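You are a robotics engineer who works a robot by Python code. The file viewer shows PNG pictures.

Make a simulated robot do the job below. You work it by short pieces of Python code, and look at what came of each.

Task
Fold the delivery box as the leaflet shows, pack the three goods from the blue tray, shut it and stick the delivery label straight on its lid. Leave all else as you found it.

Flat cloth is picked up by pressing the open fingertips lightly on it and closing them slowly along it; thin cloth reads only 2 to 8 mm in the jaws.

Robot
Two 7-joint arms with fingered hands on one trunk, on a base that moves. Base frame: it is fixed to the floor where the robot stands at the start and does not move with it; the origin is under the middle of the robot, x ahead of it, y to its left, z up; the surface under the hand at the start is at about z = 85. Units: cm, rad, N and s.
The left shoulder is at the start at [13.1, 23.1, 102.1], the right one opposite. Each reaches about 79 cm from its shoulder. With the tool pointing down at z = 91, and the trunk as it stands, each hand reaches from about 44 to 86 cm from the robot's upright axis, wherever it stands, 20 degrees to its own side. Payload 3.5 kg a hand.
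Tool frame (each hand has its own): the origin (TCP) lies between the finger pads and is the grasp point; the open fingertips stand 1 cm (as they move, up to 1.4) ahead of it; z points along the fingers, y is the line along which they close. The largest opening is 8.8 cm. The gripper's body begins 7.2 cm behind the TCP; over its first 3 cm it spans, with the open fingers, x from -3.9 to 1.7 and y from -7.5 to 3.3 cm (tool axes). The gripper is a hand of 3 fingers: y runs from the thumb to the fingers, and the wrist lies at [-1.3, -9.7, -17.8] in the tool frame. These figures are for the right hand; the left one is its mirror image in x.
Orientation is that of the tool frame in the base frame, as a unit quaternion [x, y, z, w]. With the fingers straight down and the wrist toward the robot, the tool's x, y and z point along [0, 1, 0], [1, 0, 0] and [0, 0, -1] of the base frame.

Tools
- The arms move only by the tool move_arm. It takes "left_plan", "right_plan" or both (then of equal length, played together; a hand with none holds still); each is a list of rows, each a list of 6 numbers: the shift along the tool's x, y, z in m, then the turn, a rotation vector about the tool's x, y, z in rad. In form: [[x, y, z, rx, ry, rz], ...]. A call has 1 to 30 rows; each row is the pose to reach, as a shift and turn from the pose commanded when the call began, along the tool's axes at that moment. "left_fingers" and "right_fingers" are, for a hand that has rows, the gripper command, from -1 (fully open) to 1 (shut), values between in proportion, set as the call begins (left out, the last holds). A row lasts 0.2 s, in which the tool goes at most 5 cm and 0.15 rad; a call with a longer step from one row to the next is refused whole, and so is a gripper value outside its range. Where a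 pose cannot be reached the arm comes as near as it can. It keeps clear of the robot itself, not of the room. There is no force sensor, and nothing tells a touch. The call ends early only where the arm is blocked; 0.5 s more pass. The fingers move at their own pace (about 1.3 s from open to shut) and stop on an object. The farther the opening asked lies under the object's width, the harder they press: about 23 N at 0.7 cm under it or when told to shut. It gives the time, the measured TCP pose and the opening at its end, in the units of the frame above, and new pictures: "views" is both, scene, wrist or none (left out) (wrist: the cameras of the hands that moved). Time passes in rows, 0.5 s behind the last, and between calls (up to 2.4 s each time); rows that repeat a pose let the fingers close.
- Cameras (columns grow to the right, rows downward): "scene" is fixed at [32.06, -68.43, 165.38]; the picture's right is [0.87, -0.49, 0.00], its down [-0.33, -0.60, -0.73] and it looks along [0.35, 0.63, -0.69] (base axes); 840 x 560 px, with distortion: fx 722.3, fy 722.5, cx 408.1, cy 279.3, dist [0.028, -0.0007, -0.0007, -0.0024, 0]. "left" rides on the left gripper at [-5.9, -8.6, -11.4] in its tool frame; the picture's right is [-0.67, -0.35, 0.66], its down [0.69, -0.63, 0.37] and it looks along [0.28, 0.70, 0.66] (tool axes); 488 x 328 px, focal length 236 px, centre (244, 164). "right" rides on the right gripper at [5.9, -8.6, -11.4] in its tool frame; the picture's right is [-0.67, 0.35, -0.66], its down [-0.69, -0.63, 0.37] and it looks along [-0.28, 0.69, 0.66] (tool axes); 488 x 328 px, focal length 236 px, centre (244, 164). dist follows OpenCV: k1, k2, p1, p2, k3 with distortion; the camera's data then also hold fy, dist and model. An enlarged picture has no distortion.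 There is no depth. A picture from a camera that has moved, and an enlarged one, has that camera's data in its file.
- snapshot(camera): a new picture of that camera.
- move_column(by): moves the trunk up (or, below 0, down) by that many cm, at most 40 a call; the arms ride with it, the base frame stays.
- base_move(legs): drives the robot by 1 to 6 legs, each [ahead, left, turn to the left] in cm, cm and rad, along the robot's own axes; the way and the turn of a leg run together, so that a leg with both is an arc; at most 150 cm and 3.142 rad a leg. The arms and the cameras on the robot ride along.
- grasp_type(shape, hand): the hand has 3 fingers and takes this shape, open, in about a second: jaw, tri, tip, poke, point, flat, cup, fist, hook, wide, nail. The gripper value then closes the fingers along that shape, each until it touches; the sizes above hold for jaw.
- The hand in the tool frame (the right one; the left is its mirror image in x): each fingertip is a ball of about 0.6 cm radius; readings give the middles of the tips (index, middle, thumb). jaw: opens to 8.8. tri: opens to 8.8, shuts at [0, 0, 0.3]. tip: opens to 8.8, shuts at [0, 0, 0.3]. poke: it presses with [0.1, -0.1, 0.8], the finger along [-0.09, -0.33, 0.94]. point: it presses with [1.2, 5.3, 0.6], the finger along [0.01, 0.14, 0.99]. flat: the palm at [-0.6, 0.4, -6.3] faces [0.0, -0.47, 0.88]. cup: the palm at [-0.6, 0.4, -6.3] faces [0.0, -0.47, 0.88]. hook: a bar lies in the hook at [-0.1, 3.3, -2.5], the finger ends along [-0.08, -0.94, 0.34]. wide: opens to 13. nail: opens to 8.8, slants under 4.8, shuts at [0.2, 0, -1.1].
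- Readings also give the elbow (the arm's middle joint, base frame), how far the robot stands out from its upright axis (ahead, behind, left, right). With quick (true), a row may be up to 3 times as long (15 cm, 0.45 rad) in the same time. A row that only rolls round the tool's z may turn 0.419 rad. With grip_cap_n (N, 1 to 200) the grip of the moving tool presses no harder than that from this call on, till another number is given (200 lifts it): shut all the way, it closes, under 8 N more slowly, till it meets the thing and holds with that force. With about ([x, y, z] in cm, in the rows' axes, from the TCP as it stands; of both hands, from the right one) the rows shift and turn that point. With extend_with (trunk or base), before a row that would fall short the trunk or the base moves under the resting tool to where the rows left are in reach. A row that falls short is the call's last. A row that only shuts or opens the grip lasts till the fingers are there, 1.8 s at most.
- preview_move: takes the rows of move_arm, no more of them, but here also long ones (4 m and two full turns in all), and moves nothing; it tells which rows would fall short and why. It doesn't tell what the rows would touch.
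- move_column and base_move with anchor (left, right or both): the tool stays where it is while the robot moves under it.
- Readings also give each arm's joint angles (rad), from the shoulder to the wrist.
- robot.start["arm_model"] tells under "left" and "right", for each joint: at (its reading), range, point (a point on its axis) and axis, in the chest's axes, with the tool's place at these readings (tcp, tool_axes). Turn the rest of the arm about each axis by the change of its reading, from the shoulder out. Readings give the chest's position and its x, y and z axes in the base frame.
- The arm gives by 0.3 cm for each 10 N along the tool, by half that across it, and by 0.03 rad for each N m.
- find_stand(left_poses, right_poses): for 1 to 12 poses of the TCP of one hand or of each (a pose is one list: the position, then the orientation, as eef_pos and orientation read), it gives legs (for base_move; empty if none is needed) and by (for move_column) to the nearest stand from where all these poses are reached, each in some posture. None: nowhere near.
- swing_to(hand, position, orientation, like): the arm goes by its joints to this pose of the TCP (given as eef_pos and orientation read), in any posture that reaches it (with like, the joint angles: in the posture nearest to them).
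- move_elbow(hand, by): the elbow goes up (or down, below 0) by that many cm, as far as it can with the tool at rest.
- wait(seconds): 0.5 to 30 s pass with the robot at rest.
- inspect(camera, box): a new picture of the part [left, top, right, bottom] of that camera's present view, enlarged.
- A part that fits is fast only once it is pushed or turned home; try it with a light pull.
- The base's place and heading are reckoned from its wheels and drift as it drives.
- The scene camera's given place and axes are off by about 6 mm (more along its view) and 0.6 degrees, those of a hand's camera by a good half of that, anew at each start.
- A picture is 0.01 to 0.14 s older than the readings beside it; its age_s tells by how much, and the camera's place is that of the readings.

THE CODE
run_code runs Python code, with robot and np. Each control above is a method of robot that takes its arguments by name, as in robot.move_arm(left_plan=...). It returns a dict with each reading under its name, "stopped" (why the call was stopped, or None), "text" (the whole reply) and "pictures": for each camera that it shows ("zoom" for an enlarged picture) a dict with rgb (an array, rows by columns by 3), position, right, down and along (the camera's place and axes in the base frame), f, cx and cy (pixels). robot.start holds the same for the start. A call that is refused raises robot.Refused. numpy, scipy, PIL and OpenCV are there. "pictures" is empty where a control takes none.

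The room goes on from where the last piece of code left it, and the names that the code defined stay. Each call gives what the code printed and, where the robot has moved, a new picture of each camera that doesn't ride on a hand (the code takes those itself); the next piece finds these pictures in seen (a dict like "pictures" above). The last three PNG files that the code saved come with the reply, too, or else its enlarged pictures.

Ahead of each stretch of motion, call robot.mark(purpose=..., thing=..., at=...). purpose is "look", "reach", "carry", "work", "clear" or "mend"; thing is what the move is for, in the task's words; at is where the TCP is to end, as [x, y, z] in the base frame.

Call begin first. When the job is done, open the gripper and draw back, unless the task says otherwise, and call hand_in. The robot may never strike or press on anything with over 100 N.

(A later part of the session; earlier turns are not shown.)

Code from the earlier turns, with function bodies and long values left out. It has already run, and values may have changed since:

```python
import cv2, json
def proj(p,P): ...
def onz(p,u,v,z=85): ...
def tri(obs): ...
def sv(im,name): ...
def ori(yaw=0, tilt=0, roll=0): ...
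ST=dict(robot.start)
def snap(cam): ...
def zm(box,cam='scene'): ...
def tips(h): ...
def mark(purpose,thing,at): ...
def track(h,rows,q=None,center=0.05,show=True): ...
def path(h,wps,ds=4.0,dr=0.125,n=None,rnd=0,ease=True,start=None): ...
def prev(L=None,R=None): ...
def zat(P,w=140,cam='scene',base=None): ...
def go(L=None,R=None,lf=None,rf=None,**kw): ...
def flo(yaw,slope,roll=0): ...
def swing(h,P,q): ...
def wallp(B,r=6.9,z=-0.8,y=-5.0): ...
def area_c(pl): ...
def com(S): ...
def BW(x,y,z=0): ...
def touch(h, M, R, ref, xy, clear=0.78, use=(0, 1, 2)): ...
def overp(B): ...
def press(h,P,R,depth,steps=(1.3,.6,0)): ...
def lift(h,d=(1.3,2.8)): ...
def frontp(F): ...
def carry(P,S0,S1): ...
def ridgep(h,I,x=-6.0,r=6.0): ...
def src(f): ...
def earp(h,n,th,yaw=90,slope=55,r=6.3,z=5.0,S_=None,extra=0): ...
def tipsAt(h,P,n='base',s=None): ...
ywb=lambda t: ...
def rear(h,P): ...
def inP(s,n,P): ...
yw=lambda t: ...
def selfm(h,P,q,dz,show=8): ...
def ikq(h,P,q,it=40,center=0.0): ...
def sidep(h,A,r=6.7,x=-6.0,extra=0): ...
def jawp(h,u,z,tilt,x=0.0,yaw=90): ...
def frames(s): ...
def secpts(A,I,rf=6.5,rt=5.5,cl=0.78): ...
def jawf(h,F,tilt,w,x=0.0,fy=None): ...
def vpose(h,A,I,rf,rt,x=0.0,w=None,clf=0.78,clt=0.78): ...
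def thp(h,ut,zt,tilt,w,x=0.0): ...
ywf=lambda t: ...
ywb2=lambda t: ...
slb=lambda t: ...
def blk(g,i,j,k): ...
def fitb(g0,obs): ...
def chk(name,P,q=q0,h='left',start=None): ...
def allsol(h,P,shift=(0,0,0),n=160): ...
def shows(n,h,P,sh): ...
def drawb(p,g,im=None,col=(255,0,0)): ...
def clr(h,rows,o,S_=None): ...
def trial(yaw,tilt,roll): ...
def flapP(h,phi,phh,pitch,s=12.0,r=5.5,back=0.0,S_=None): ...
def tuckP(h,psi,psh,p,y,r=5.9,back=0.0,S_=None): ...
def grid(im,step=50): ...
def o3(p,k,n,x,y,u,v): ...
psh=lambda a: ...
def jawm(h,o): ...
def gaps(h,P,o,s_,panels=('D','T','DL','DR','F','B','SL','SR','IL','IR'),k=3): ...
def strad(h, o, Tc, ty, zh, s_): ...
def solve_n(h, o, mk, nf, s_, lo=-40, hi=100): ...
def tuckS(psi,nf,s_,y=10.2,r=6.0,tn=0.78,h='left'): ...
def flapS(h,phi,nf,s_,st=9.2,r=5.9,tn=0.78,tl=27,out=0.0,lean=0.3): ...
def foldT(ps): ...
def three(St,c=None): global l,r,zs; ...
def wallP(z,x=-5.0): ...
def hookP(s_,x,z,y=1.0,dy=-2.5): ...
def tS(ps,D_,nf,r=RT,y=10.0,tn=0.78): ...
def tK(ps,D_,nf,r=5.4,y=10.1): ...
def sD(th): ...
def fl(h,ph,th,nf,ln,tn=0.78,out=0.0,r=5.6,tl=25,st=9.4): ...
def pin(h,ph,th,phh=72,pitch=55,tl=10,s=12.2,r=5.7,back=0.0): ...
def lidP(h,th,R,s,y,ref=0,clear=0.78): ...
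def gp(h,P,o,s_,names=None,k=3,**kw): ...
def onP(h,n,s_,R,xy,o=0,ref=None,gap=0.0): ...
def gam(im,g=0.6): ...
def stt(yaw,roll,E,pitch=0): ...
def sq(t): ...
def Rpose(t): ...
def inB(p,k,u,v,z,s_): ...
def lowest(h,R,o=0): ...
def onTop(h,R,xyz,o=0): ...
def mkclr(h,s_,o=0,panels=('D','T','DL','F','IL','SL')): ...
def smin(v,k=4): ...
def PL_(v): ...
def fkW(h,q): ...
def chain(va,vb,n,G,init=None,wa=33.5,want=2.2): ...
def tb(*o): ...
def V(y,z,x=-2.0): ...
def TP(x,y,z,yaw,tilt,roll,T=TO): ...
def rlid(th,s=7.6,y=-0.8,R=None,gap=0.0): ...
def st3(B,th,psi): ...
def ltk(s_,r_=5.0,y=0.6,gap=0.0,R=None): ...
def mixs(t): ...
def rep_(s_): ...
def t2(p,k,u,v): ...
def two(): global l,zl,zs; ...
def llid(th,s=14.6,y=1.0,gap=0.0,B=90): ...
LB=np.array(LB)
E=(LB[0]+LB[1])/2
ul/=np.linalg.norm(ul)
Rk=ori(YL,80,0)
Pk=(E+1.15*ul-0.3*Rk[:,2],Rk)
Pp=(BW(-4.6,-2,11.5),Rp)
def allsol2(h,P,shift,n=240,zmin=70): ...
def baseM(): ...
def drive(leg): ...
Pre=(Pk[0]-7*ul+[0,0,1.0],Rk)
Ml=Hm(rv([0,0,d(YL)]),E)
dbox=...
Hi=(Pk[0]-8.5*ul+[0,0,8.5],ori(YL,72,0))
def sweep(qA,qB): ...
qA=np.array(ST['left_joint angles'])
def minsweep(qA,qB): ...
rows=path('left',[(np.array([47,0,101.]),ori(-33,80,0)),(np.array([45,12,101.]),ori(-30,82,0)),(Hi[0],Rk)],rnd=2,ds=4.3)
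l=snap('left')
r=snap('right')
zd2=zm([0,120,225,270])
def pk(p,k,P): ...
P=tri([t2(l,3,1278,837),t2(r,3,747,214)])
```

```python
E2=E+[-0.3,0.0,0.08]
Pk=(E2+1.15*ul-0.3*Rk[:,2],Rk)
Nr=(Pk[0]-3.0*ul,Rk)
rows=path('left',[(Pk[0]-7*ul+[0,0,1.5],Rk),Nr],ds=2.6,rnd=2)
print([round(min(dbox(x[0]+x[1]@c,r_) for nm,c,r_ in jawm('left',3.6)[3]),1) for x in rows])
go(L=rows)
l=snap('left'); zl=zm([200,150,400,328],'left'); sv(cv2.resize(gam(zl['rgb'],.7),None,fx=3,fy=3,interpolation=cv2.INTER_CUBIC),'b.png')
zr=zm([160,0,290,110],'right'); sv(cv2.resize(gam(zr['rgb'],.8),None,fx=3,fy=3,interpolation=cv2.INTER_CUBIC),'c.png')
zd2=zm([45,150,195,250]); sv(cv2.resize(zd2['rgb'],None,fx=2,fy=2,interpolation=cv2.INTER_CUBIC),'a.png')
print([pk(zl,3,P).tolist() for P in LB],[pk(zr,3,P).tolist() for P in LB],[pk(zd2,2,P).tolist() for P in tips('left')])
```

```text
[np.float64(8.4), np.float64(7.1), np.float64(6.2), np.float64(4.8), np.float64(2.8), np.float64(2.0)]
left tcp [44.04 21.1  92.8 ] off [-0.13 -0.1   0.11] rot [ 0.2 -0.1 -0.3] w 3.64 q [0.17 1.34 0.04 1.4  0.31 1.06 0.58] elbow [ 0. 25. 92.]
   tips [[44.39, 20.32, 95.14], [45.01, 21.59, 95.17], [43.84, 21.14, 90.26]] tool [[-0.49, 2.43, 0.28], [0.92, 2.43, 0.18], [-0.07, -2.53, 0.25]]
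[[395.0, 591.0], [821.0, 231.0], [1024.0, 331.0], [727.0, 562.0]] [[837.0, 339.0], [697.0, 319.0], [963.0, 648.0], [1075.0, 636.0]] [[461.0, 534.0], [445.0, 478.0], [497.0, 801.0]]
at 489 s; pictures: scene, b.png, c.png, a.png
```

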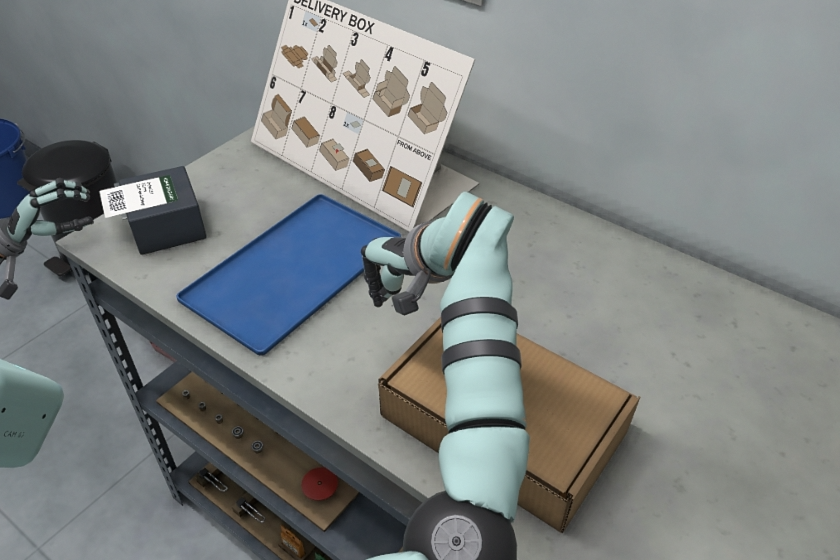

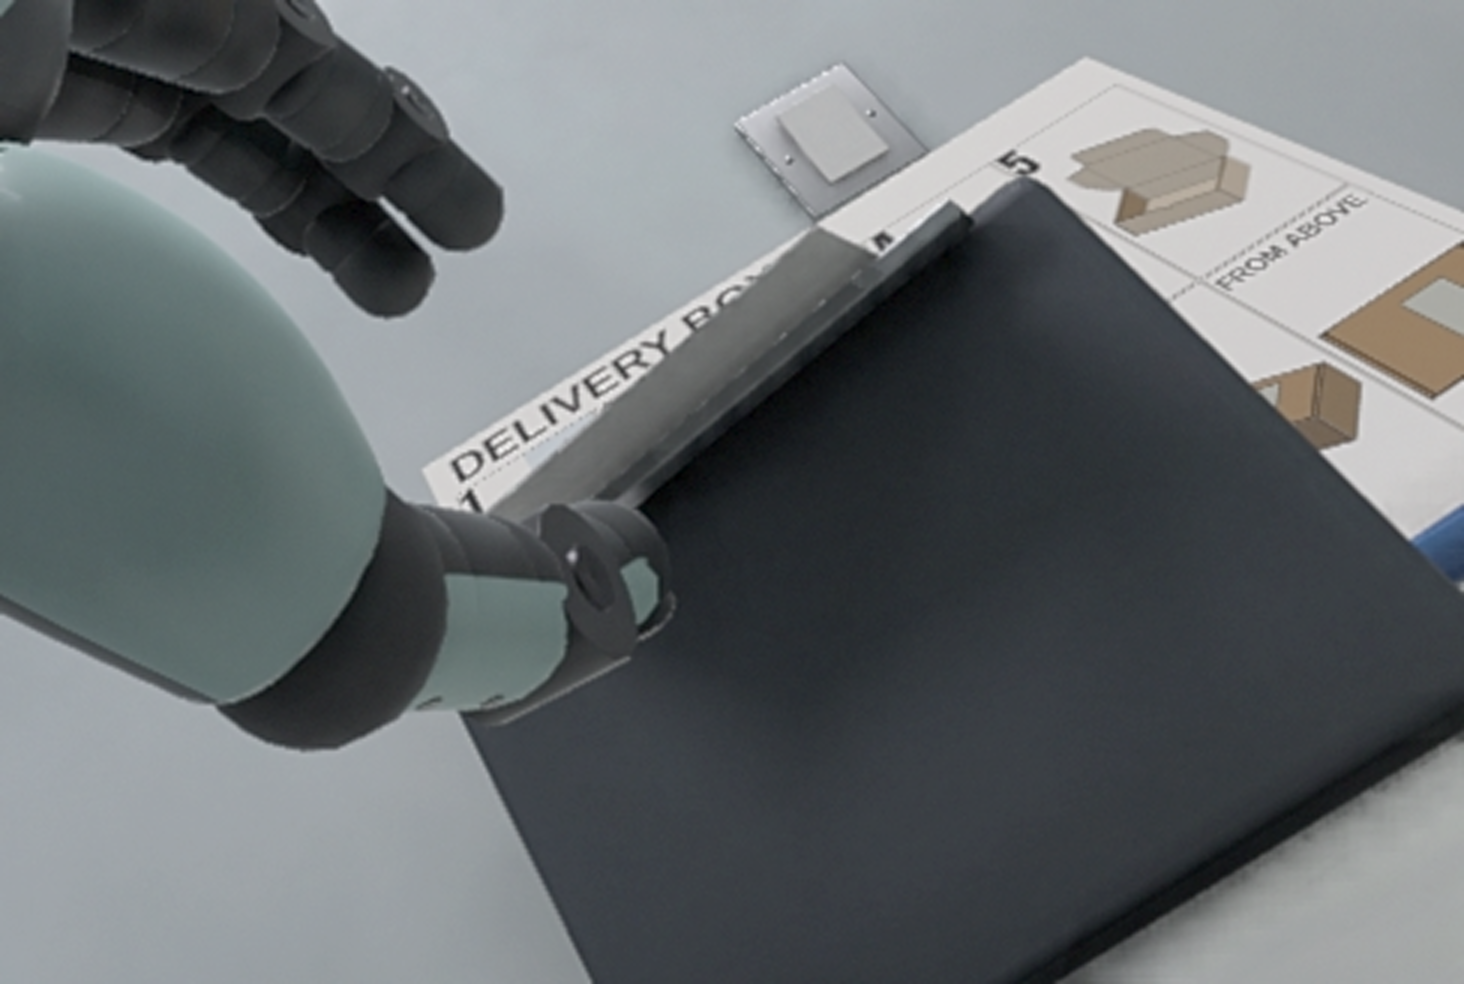

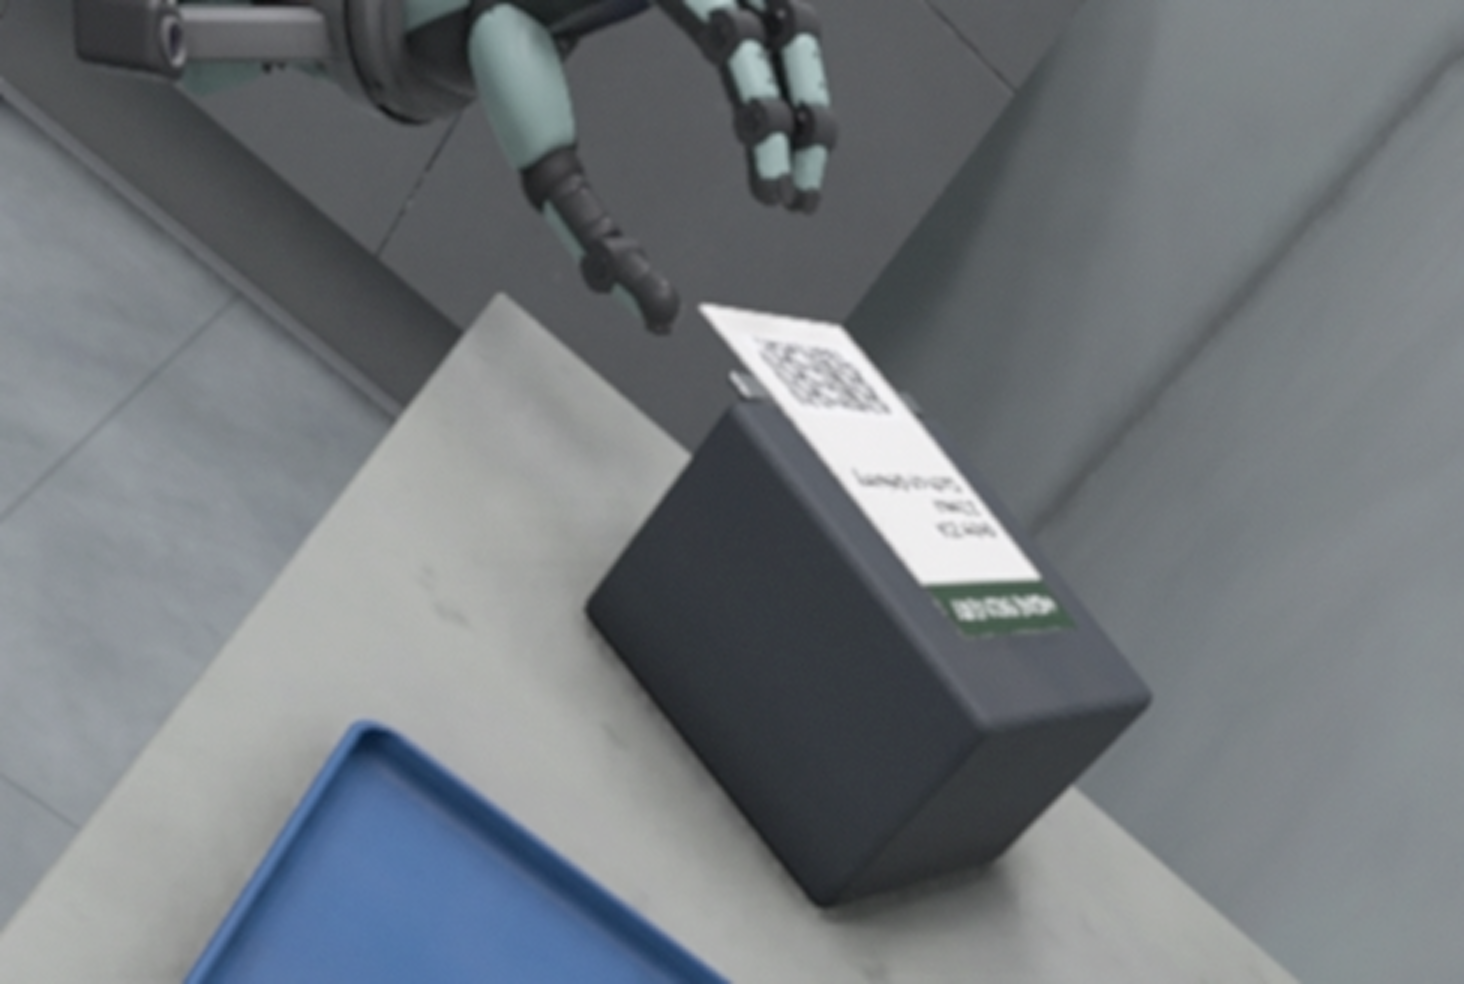

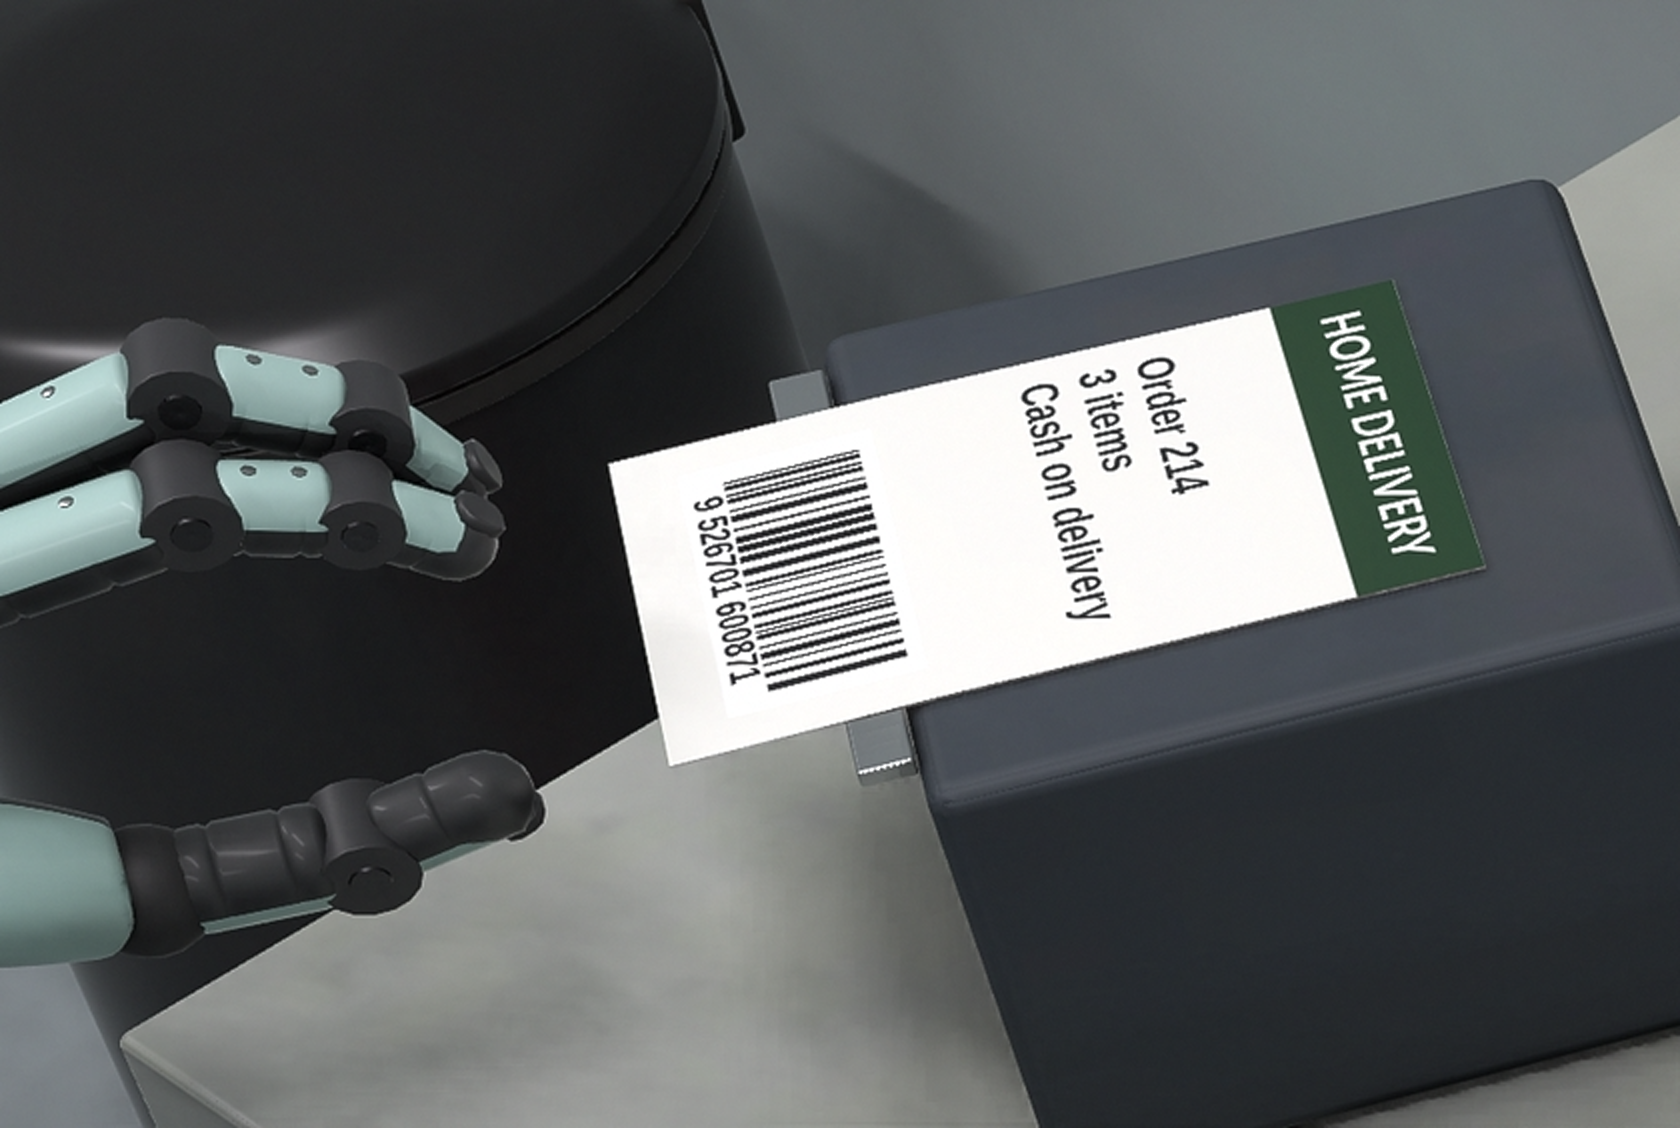

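```python
Pk=(E+1.25*ul-0.3*Rk[:,2]+[0.08,0.05,-0.05],Rk)
go(L=path('left',[Pk],n=5),lf=1-2.2/4.4)
print([np.round((np.linalg.inv(Ml)@np.r_[t,1])[:3],2).tolist() for t in tips('left')])
go(L=[Pk]*2,lf=1,grip_cap_n=10)
print([np.round((np.linalg.inv(Ml)@np.r_[t,1])[:3],2).tolist() for t in tips('left')])
l=snap('left'); zl=zm([200,150,400,328],'left'); sv(cv2.resize(gam(zl['rgb'],.7),None,fx=3,fy=3,interpolation=cv2.INTER_CUBIC),'b.png')
zr=zm([160,0,290,110],'right'); sv(cv2.resize(gam(zr['rgb'],.8),None,fx=3,fy=3,interpolation=cv2.INTER_CUBIC),'c.png')
zd2=zm([45,150,195,250]); sv(cv2.resize(zd2['rgb'],None,fx=2,fy=2,interpolation=cv2.INTER_CUBIC),'a.png')
```

```text
left tcp [46.89 19.55 92.59] off [-0.35 -0.17  0.03] rot [ 0.2 -0.1 -0.3] w 2.17 q [ 0.32  1.31 -0.06  1.36  0.29  1.    0.6 ] elbow [ 3. 24. 91.]
   tips [[47.06, 18.83, 94.2], [47.88, 19.99, 94.08], [46.81, 19.6, 90.82]] tool [[-0.53, 1.68, 0.22], [0.88, 1.57, 0.37], [0.0, -1.76, 0.21]]
[[1.28, -0.77, 1.65], [1.42, 0.64, 1.52], [0.68, -0.23, -1.74]]
left tcp [46.83 19.44 92.68] off [-0.4  -0.27  0.12] rot [ 0.1 -0.3 -0.2] w 0.0 q [ 0.33  1.31 -0.06  1.36  0.29  1.    0.6 ] elbow [ 3. 24. 91.]
   tips [[46.89, 18.93, 92.87], [47.62, 20.02, 92.9], [46.95, 19.43, 92.03]] tool [[-0.42, 0.24, 0.27], [0.89, 0.28, 0.35], [0.04, -0.62, 0.22]]
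[[1.09, -0.78, 0.31], [1.18, 0.53, 0.34], [0.89, -0.31, -0.53]]
at 492 s; pictures: scene, b.png, c.png, a.png
```

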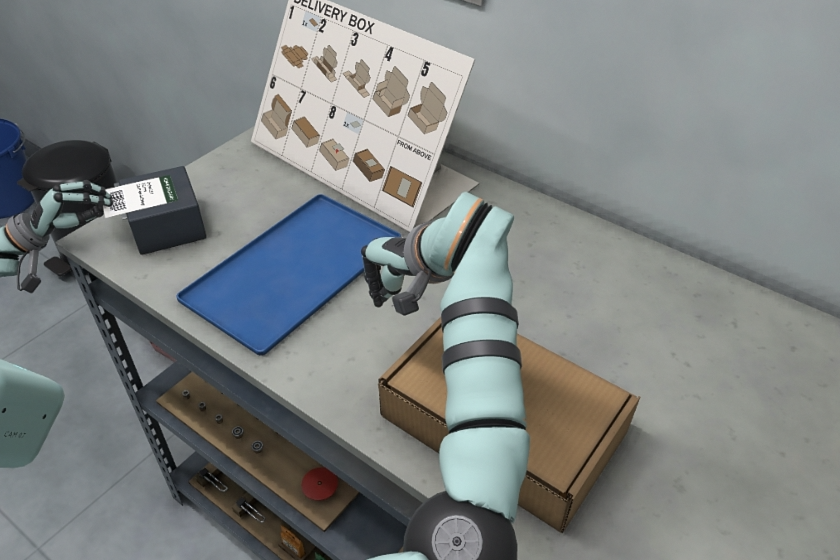

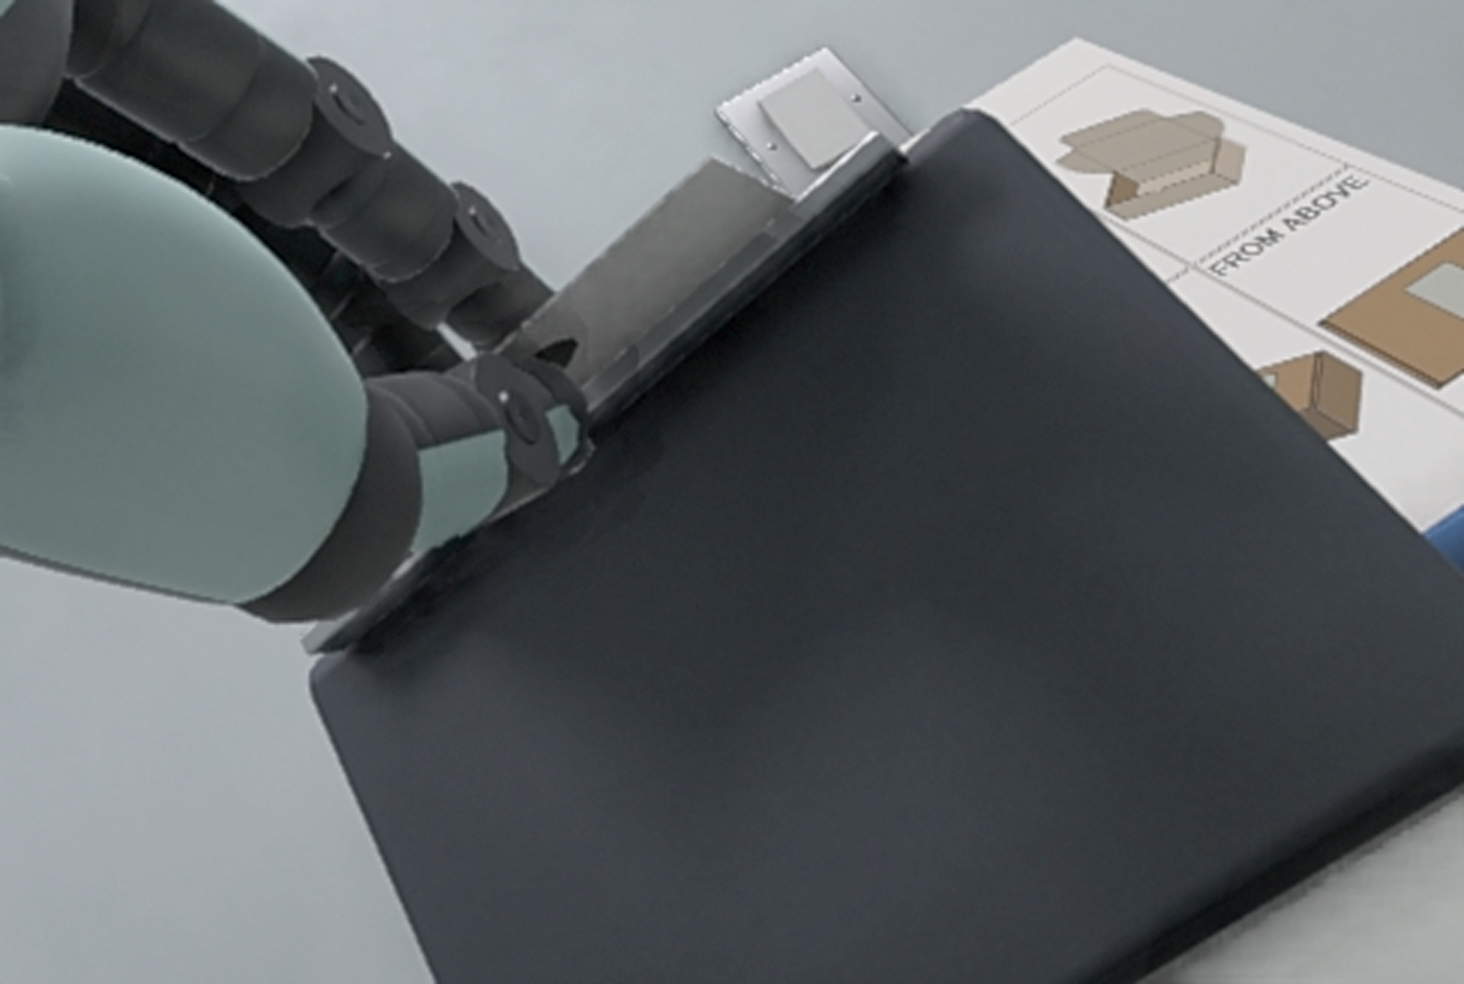

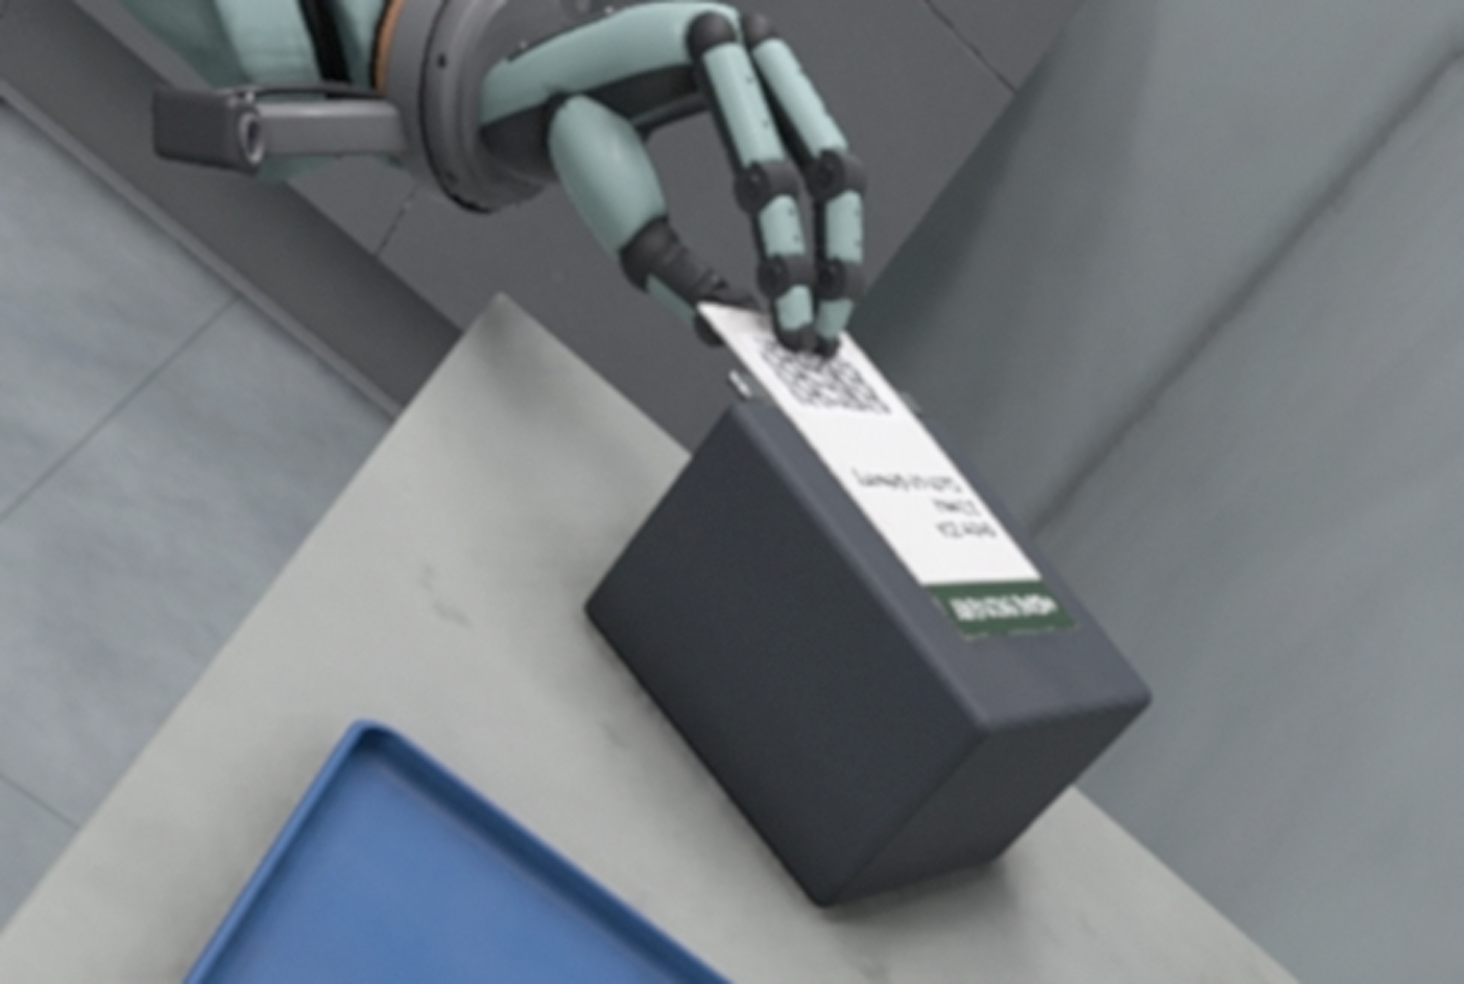

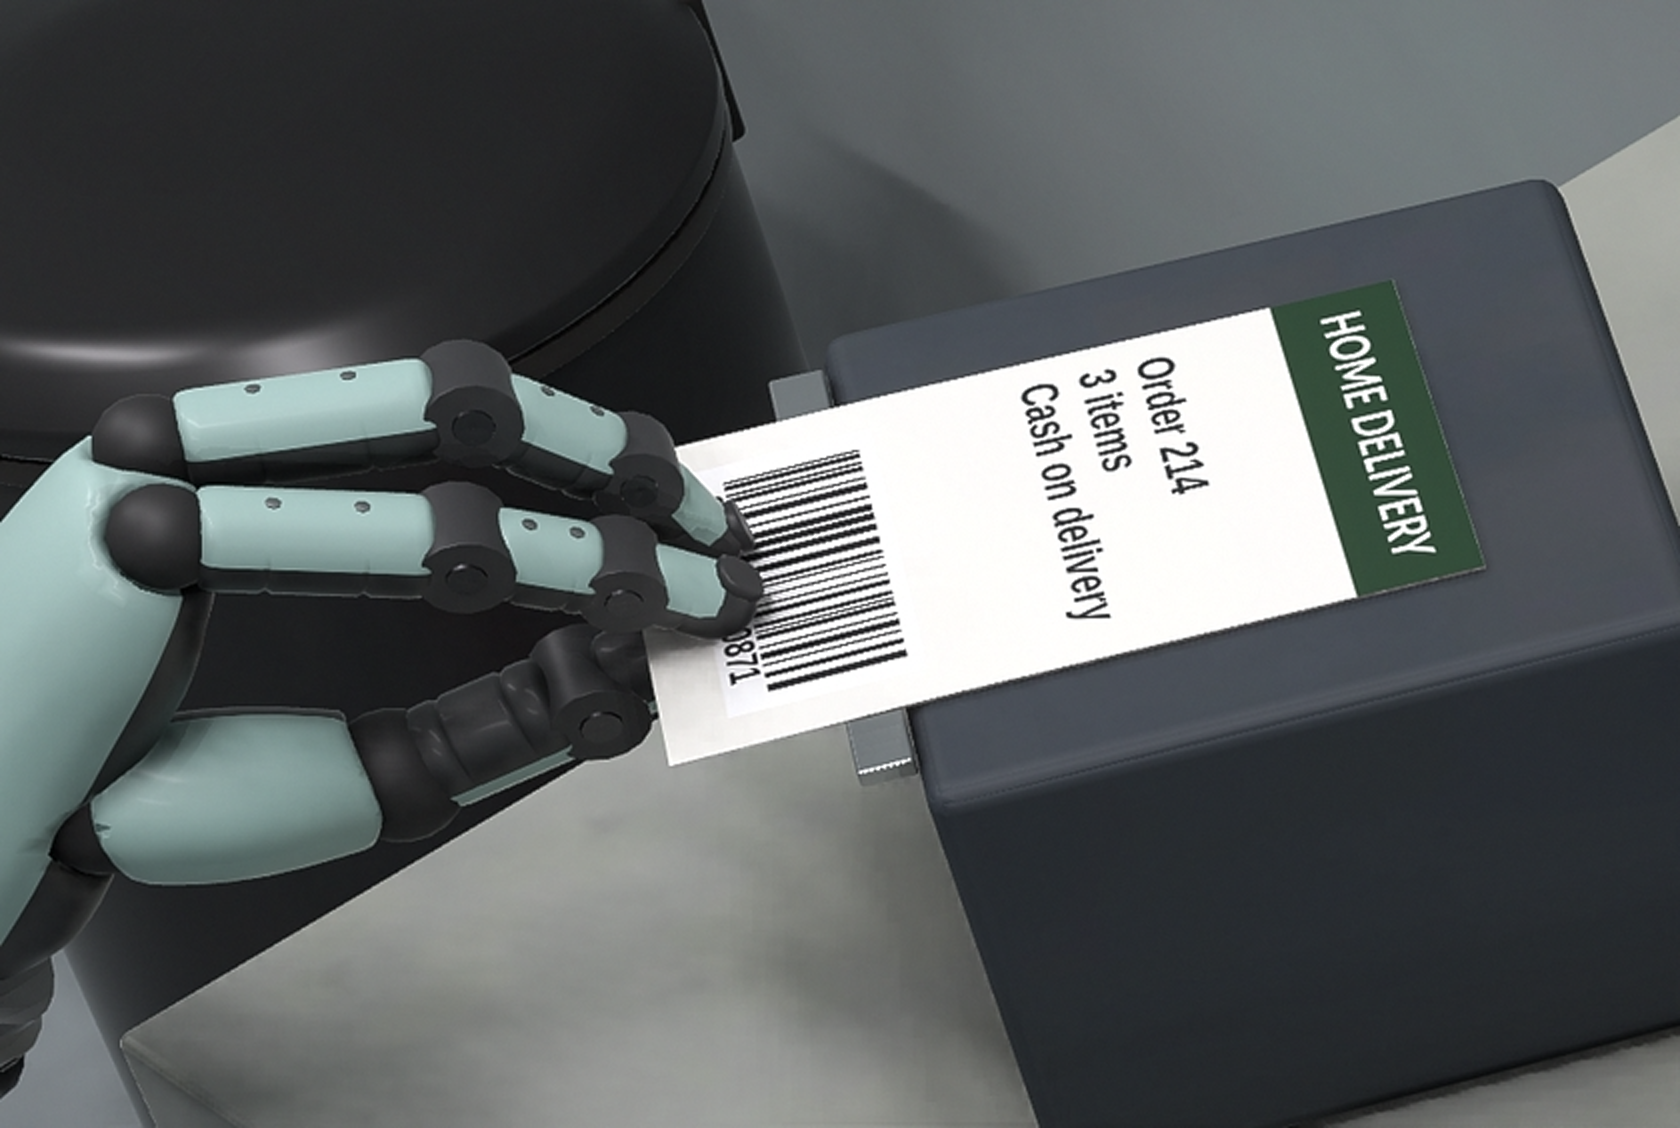

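```python
mark('carry','delivery label',Pp[0])
go(L=[(Pk[0]+[0,0,dz]-0.25*dz*ul,Rk) for dz in (0.2,0.5,1.0,1.6,2.3,2.9,3.2)])
l=snap('left'); sv(cv2.resize(gam(l['rgb'],.7),None,fx=3,fy=3,interpolation=cv2.INTER_CUBIC),'b.png')
zr=zm([160,0,290,110],'right'); sv(cv2.resize(gam(zr['rgb'],.8),None,fx=3,fy=3,interpolation=cv2.INTER_CUBIC),'c.png')
zd2=zm([45,150,195,250]); sv(cv2.resize(zd2['rgb'],None,fx=2,fy=2,interpolation=cv2.INTER_CUBIC),'a.png')
```

```text
left tcp [46.22 19.99 95.79] off [-0.33 -0.12  0.03] rot [ 0.2 -0.1 -0.3] w 0.0 q [0.26 1.38 0.02 1.41 0.34 0.96 0.64] elbow [ 2. 25. 93.]
   tips [[46.27, 19.48, 95.98], [47.0, 20.57, 96.01], [46.33, 19.98, 95.14]] tool [[-0.42, 0.24, 0.27], [0.89, 0.28, 0.35], [0.04, -0.62, 0.22]]
at 494 s; pictures: scene, b.png, c.png, a.png
```

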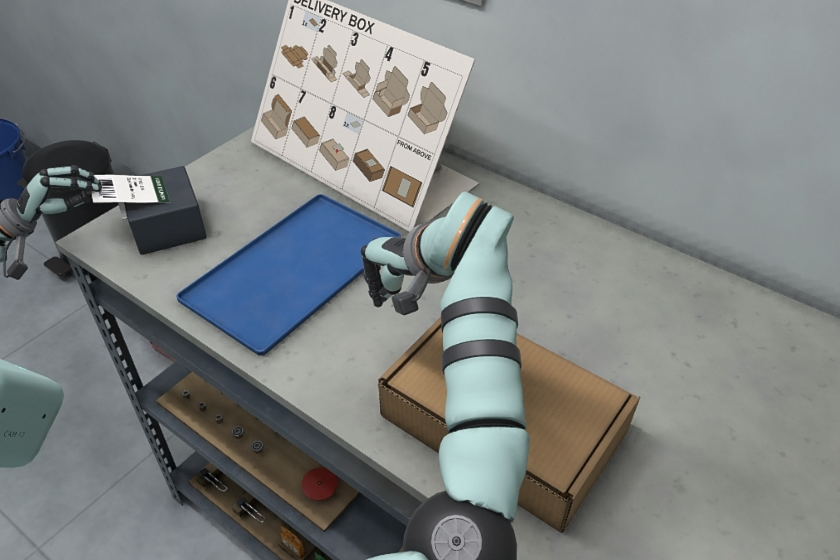

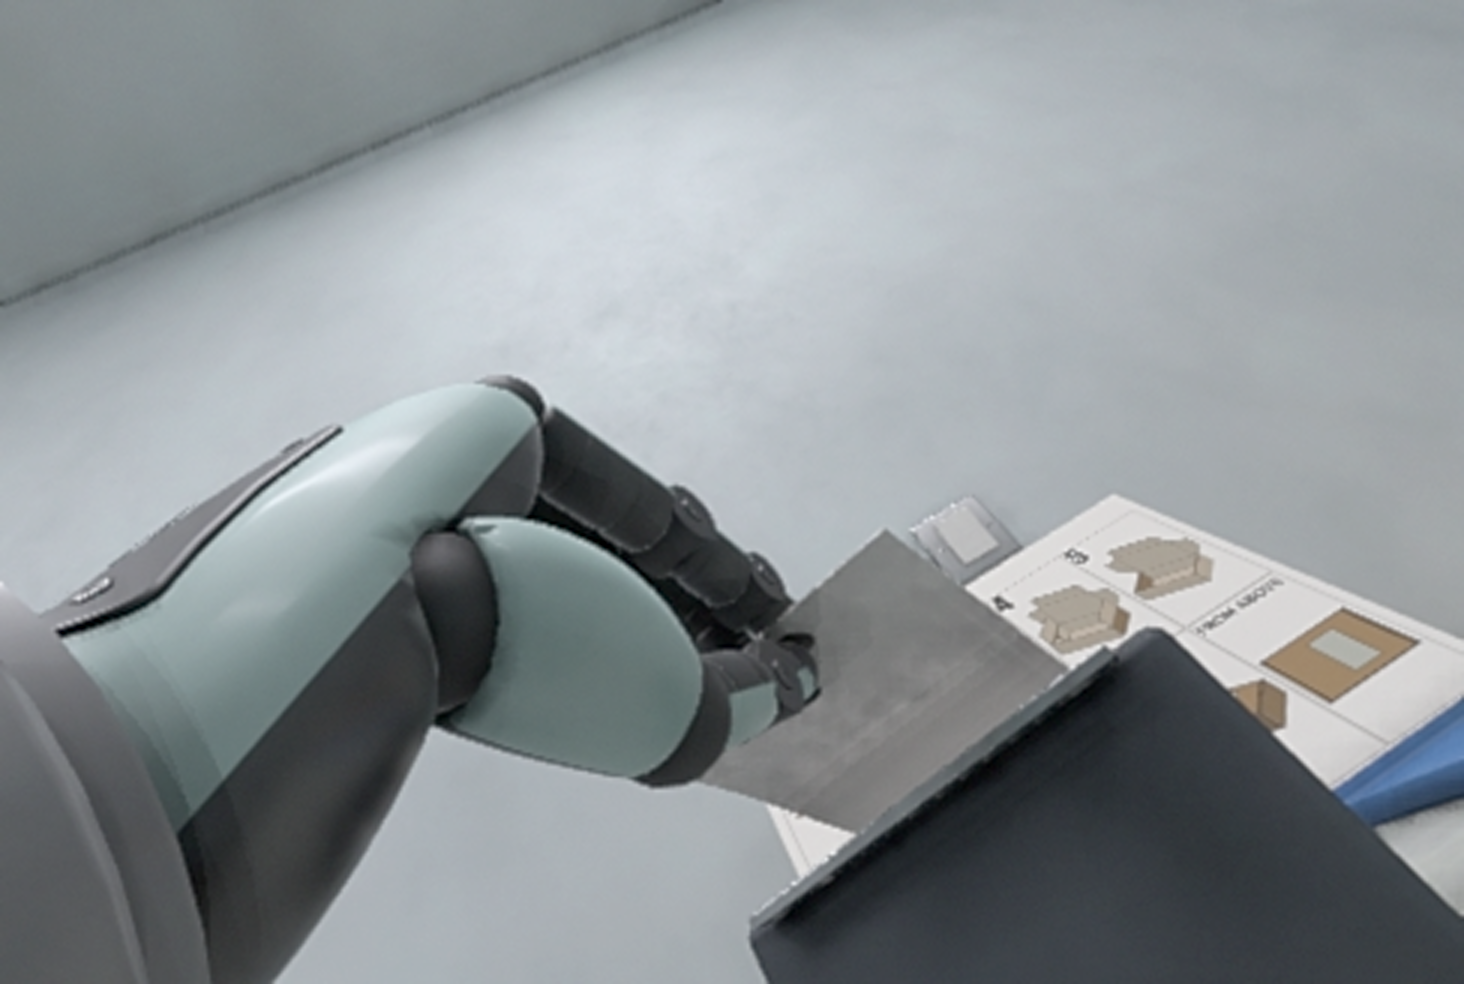

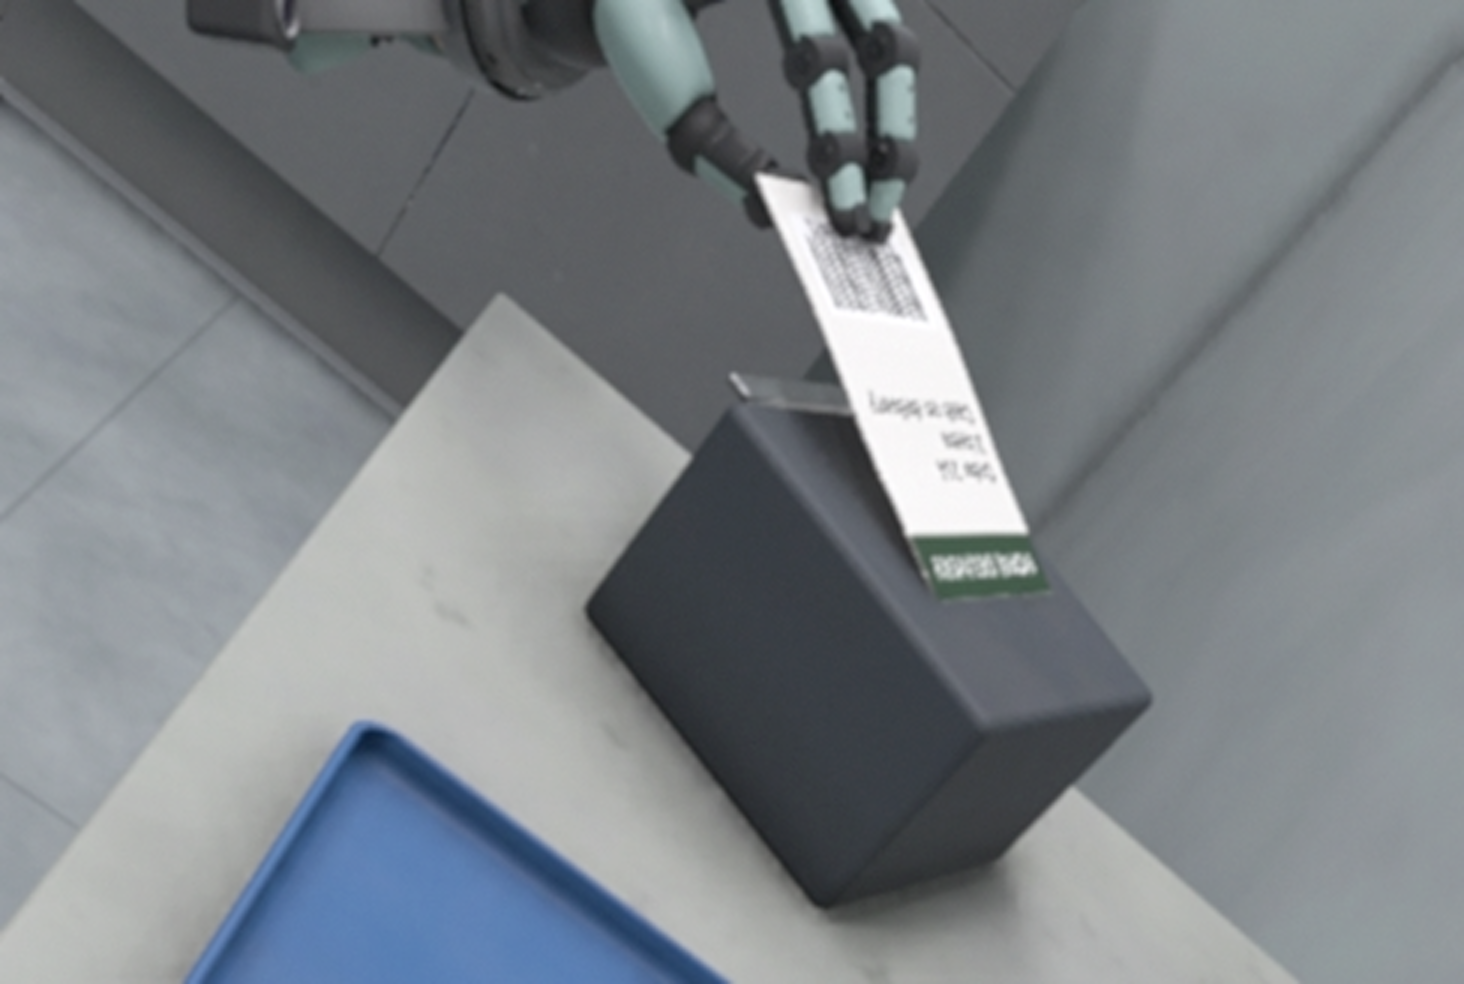

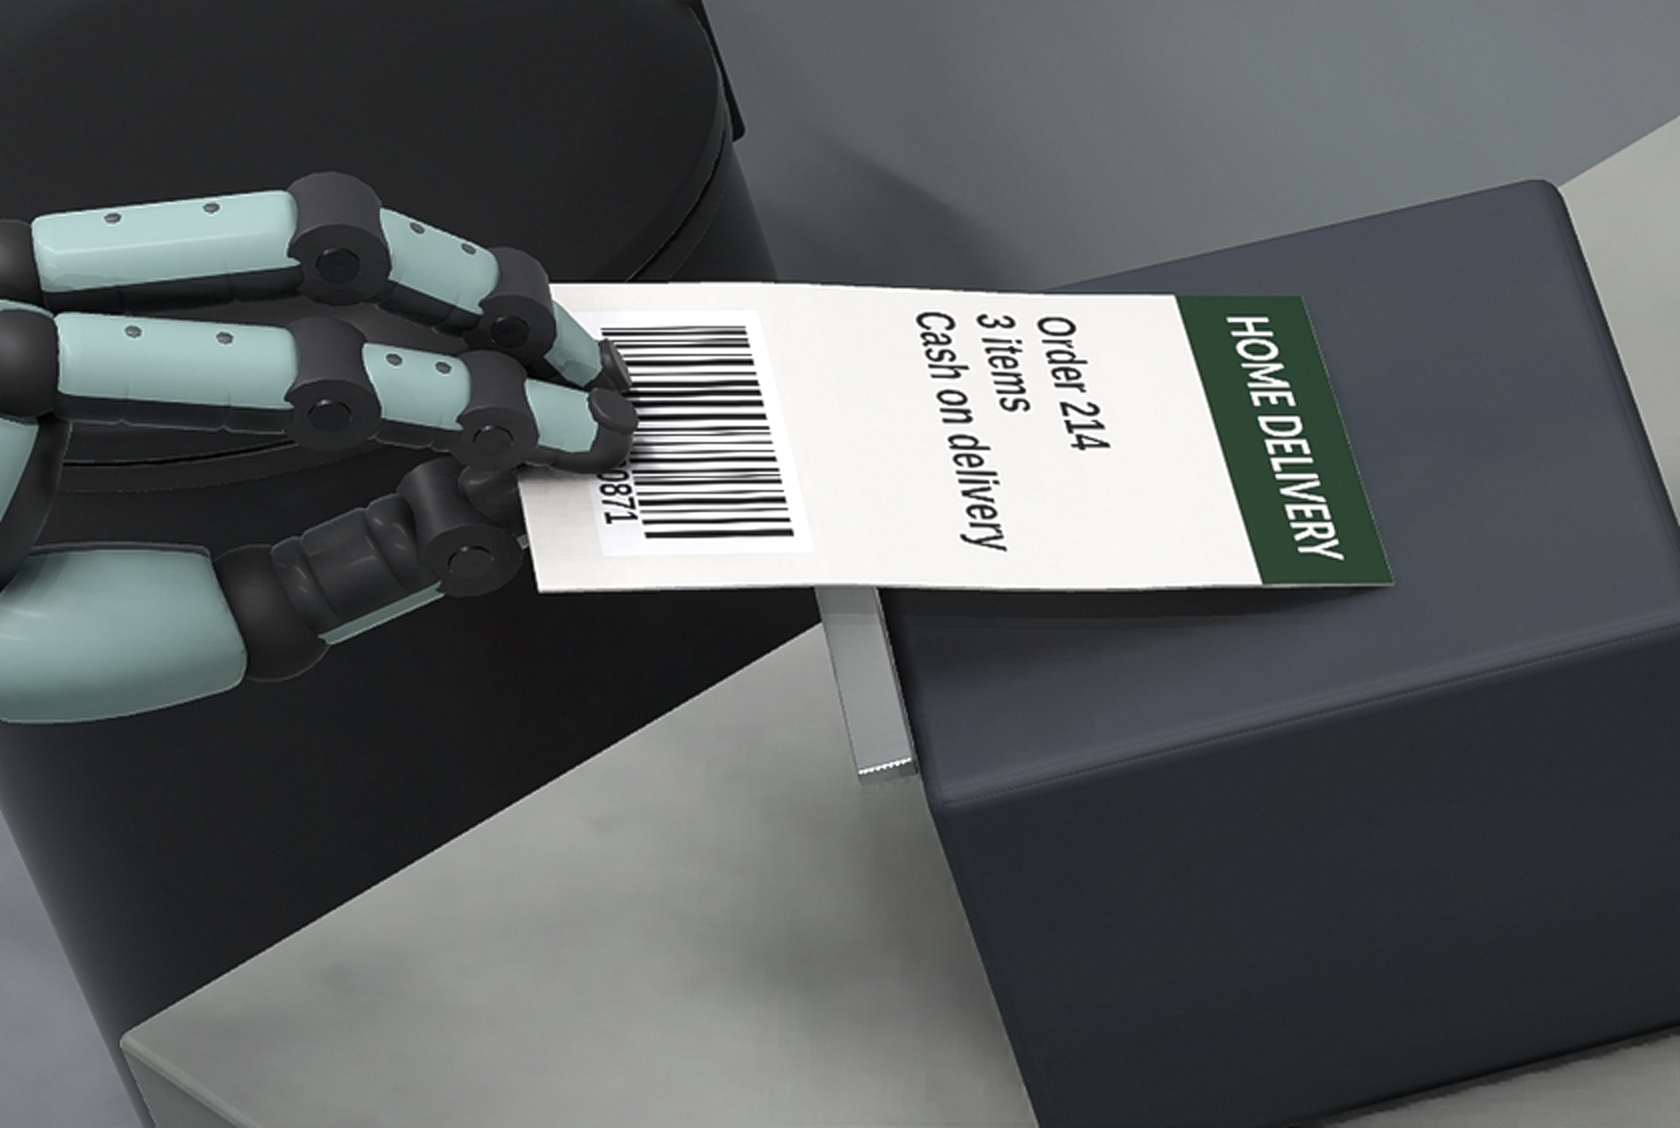

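```python
Pc=(np.array([47,7,105.]),ori(-22,82,0))
rows=path('left',[(Pk[0]+[0,0,10.5]-1.5*ul,Rk),Pc],ds=3.2,rnd=2)
o=track('left',rows,show=3)
go(L=rows)
l=snap('left'); sv(cv2.resize(gam(l['rgb'],.7),None,fx=3,fy=3,interpolation=cv2.INTER_CUBIC),'b.png')
r=snap('right'); sv(cv2.resize(gam(r['rgb'],.8),None,fx=3,fy=3,interpolation=cv2.INTER_CUBIC),'c.png')
zd2=zat(Pc[0]+[4,-2,-2],w=200); sv(cv2.resize(zd2['rgb'],None,fx=2,fy=2,interpolation=cv2.INTER_CUBIC),'a.png')
```

```text
0 [0.29 1.4  0.01 1.39 0.36 0.94 0.67] err 0.00 elbow [ 2. 25. 94.] wrist [30. 31. 91.]
3 [0.21 1.45 0.19 1.61 0.55 0.66 0.66] err 0.00 elbow [ 1. 26. 95.] wrist [30. 27. 97.]
6 [0.4  1.14 0.25 1.92 0.72 0.12 0.47] err 0.00 elbow [ 4. 23. 87.] wrist [30. 17. 98.]
7 [0.44 1.08 0.25 1.95 0.72 0.04 0.45] err 0.00 elbow [ 5. 22. 86.] wrist [30. 15. 98.]
left tcp [ 46.62   7.08 104.92] off [-0.38  0.08 -0.08] rot [-0.  -0.   0.1] w 0.0 q [0.41 1.08 0.28 1.98 0.7  0.02 0.48] elbow [ 4. 22. 86.]
   tips [[46.74, 6.58, 105.12], [47.31, 7.76, 105.15], [46.64, 7.04, 104.26]] tool [[-0.42, 0.24, 0.27], [0.89, 0.28, 0.35], [-0.03, -0.65, 0.13]]
at 497 s; pictures: scene, b.png, c.png, a.png
```

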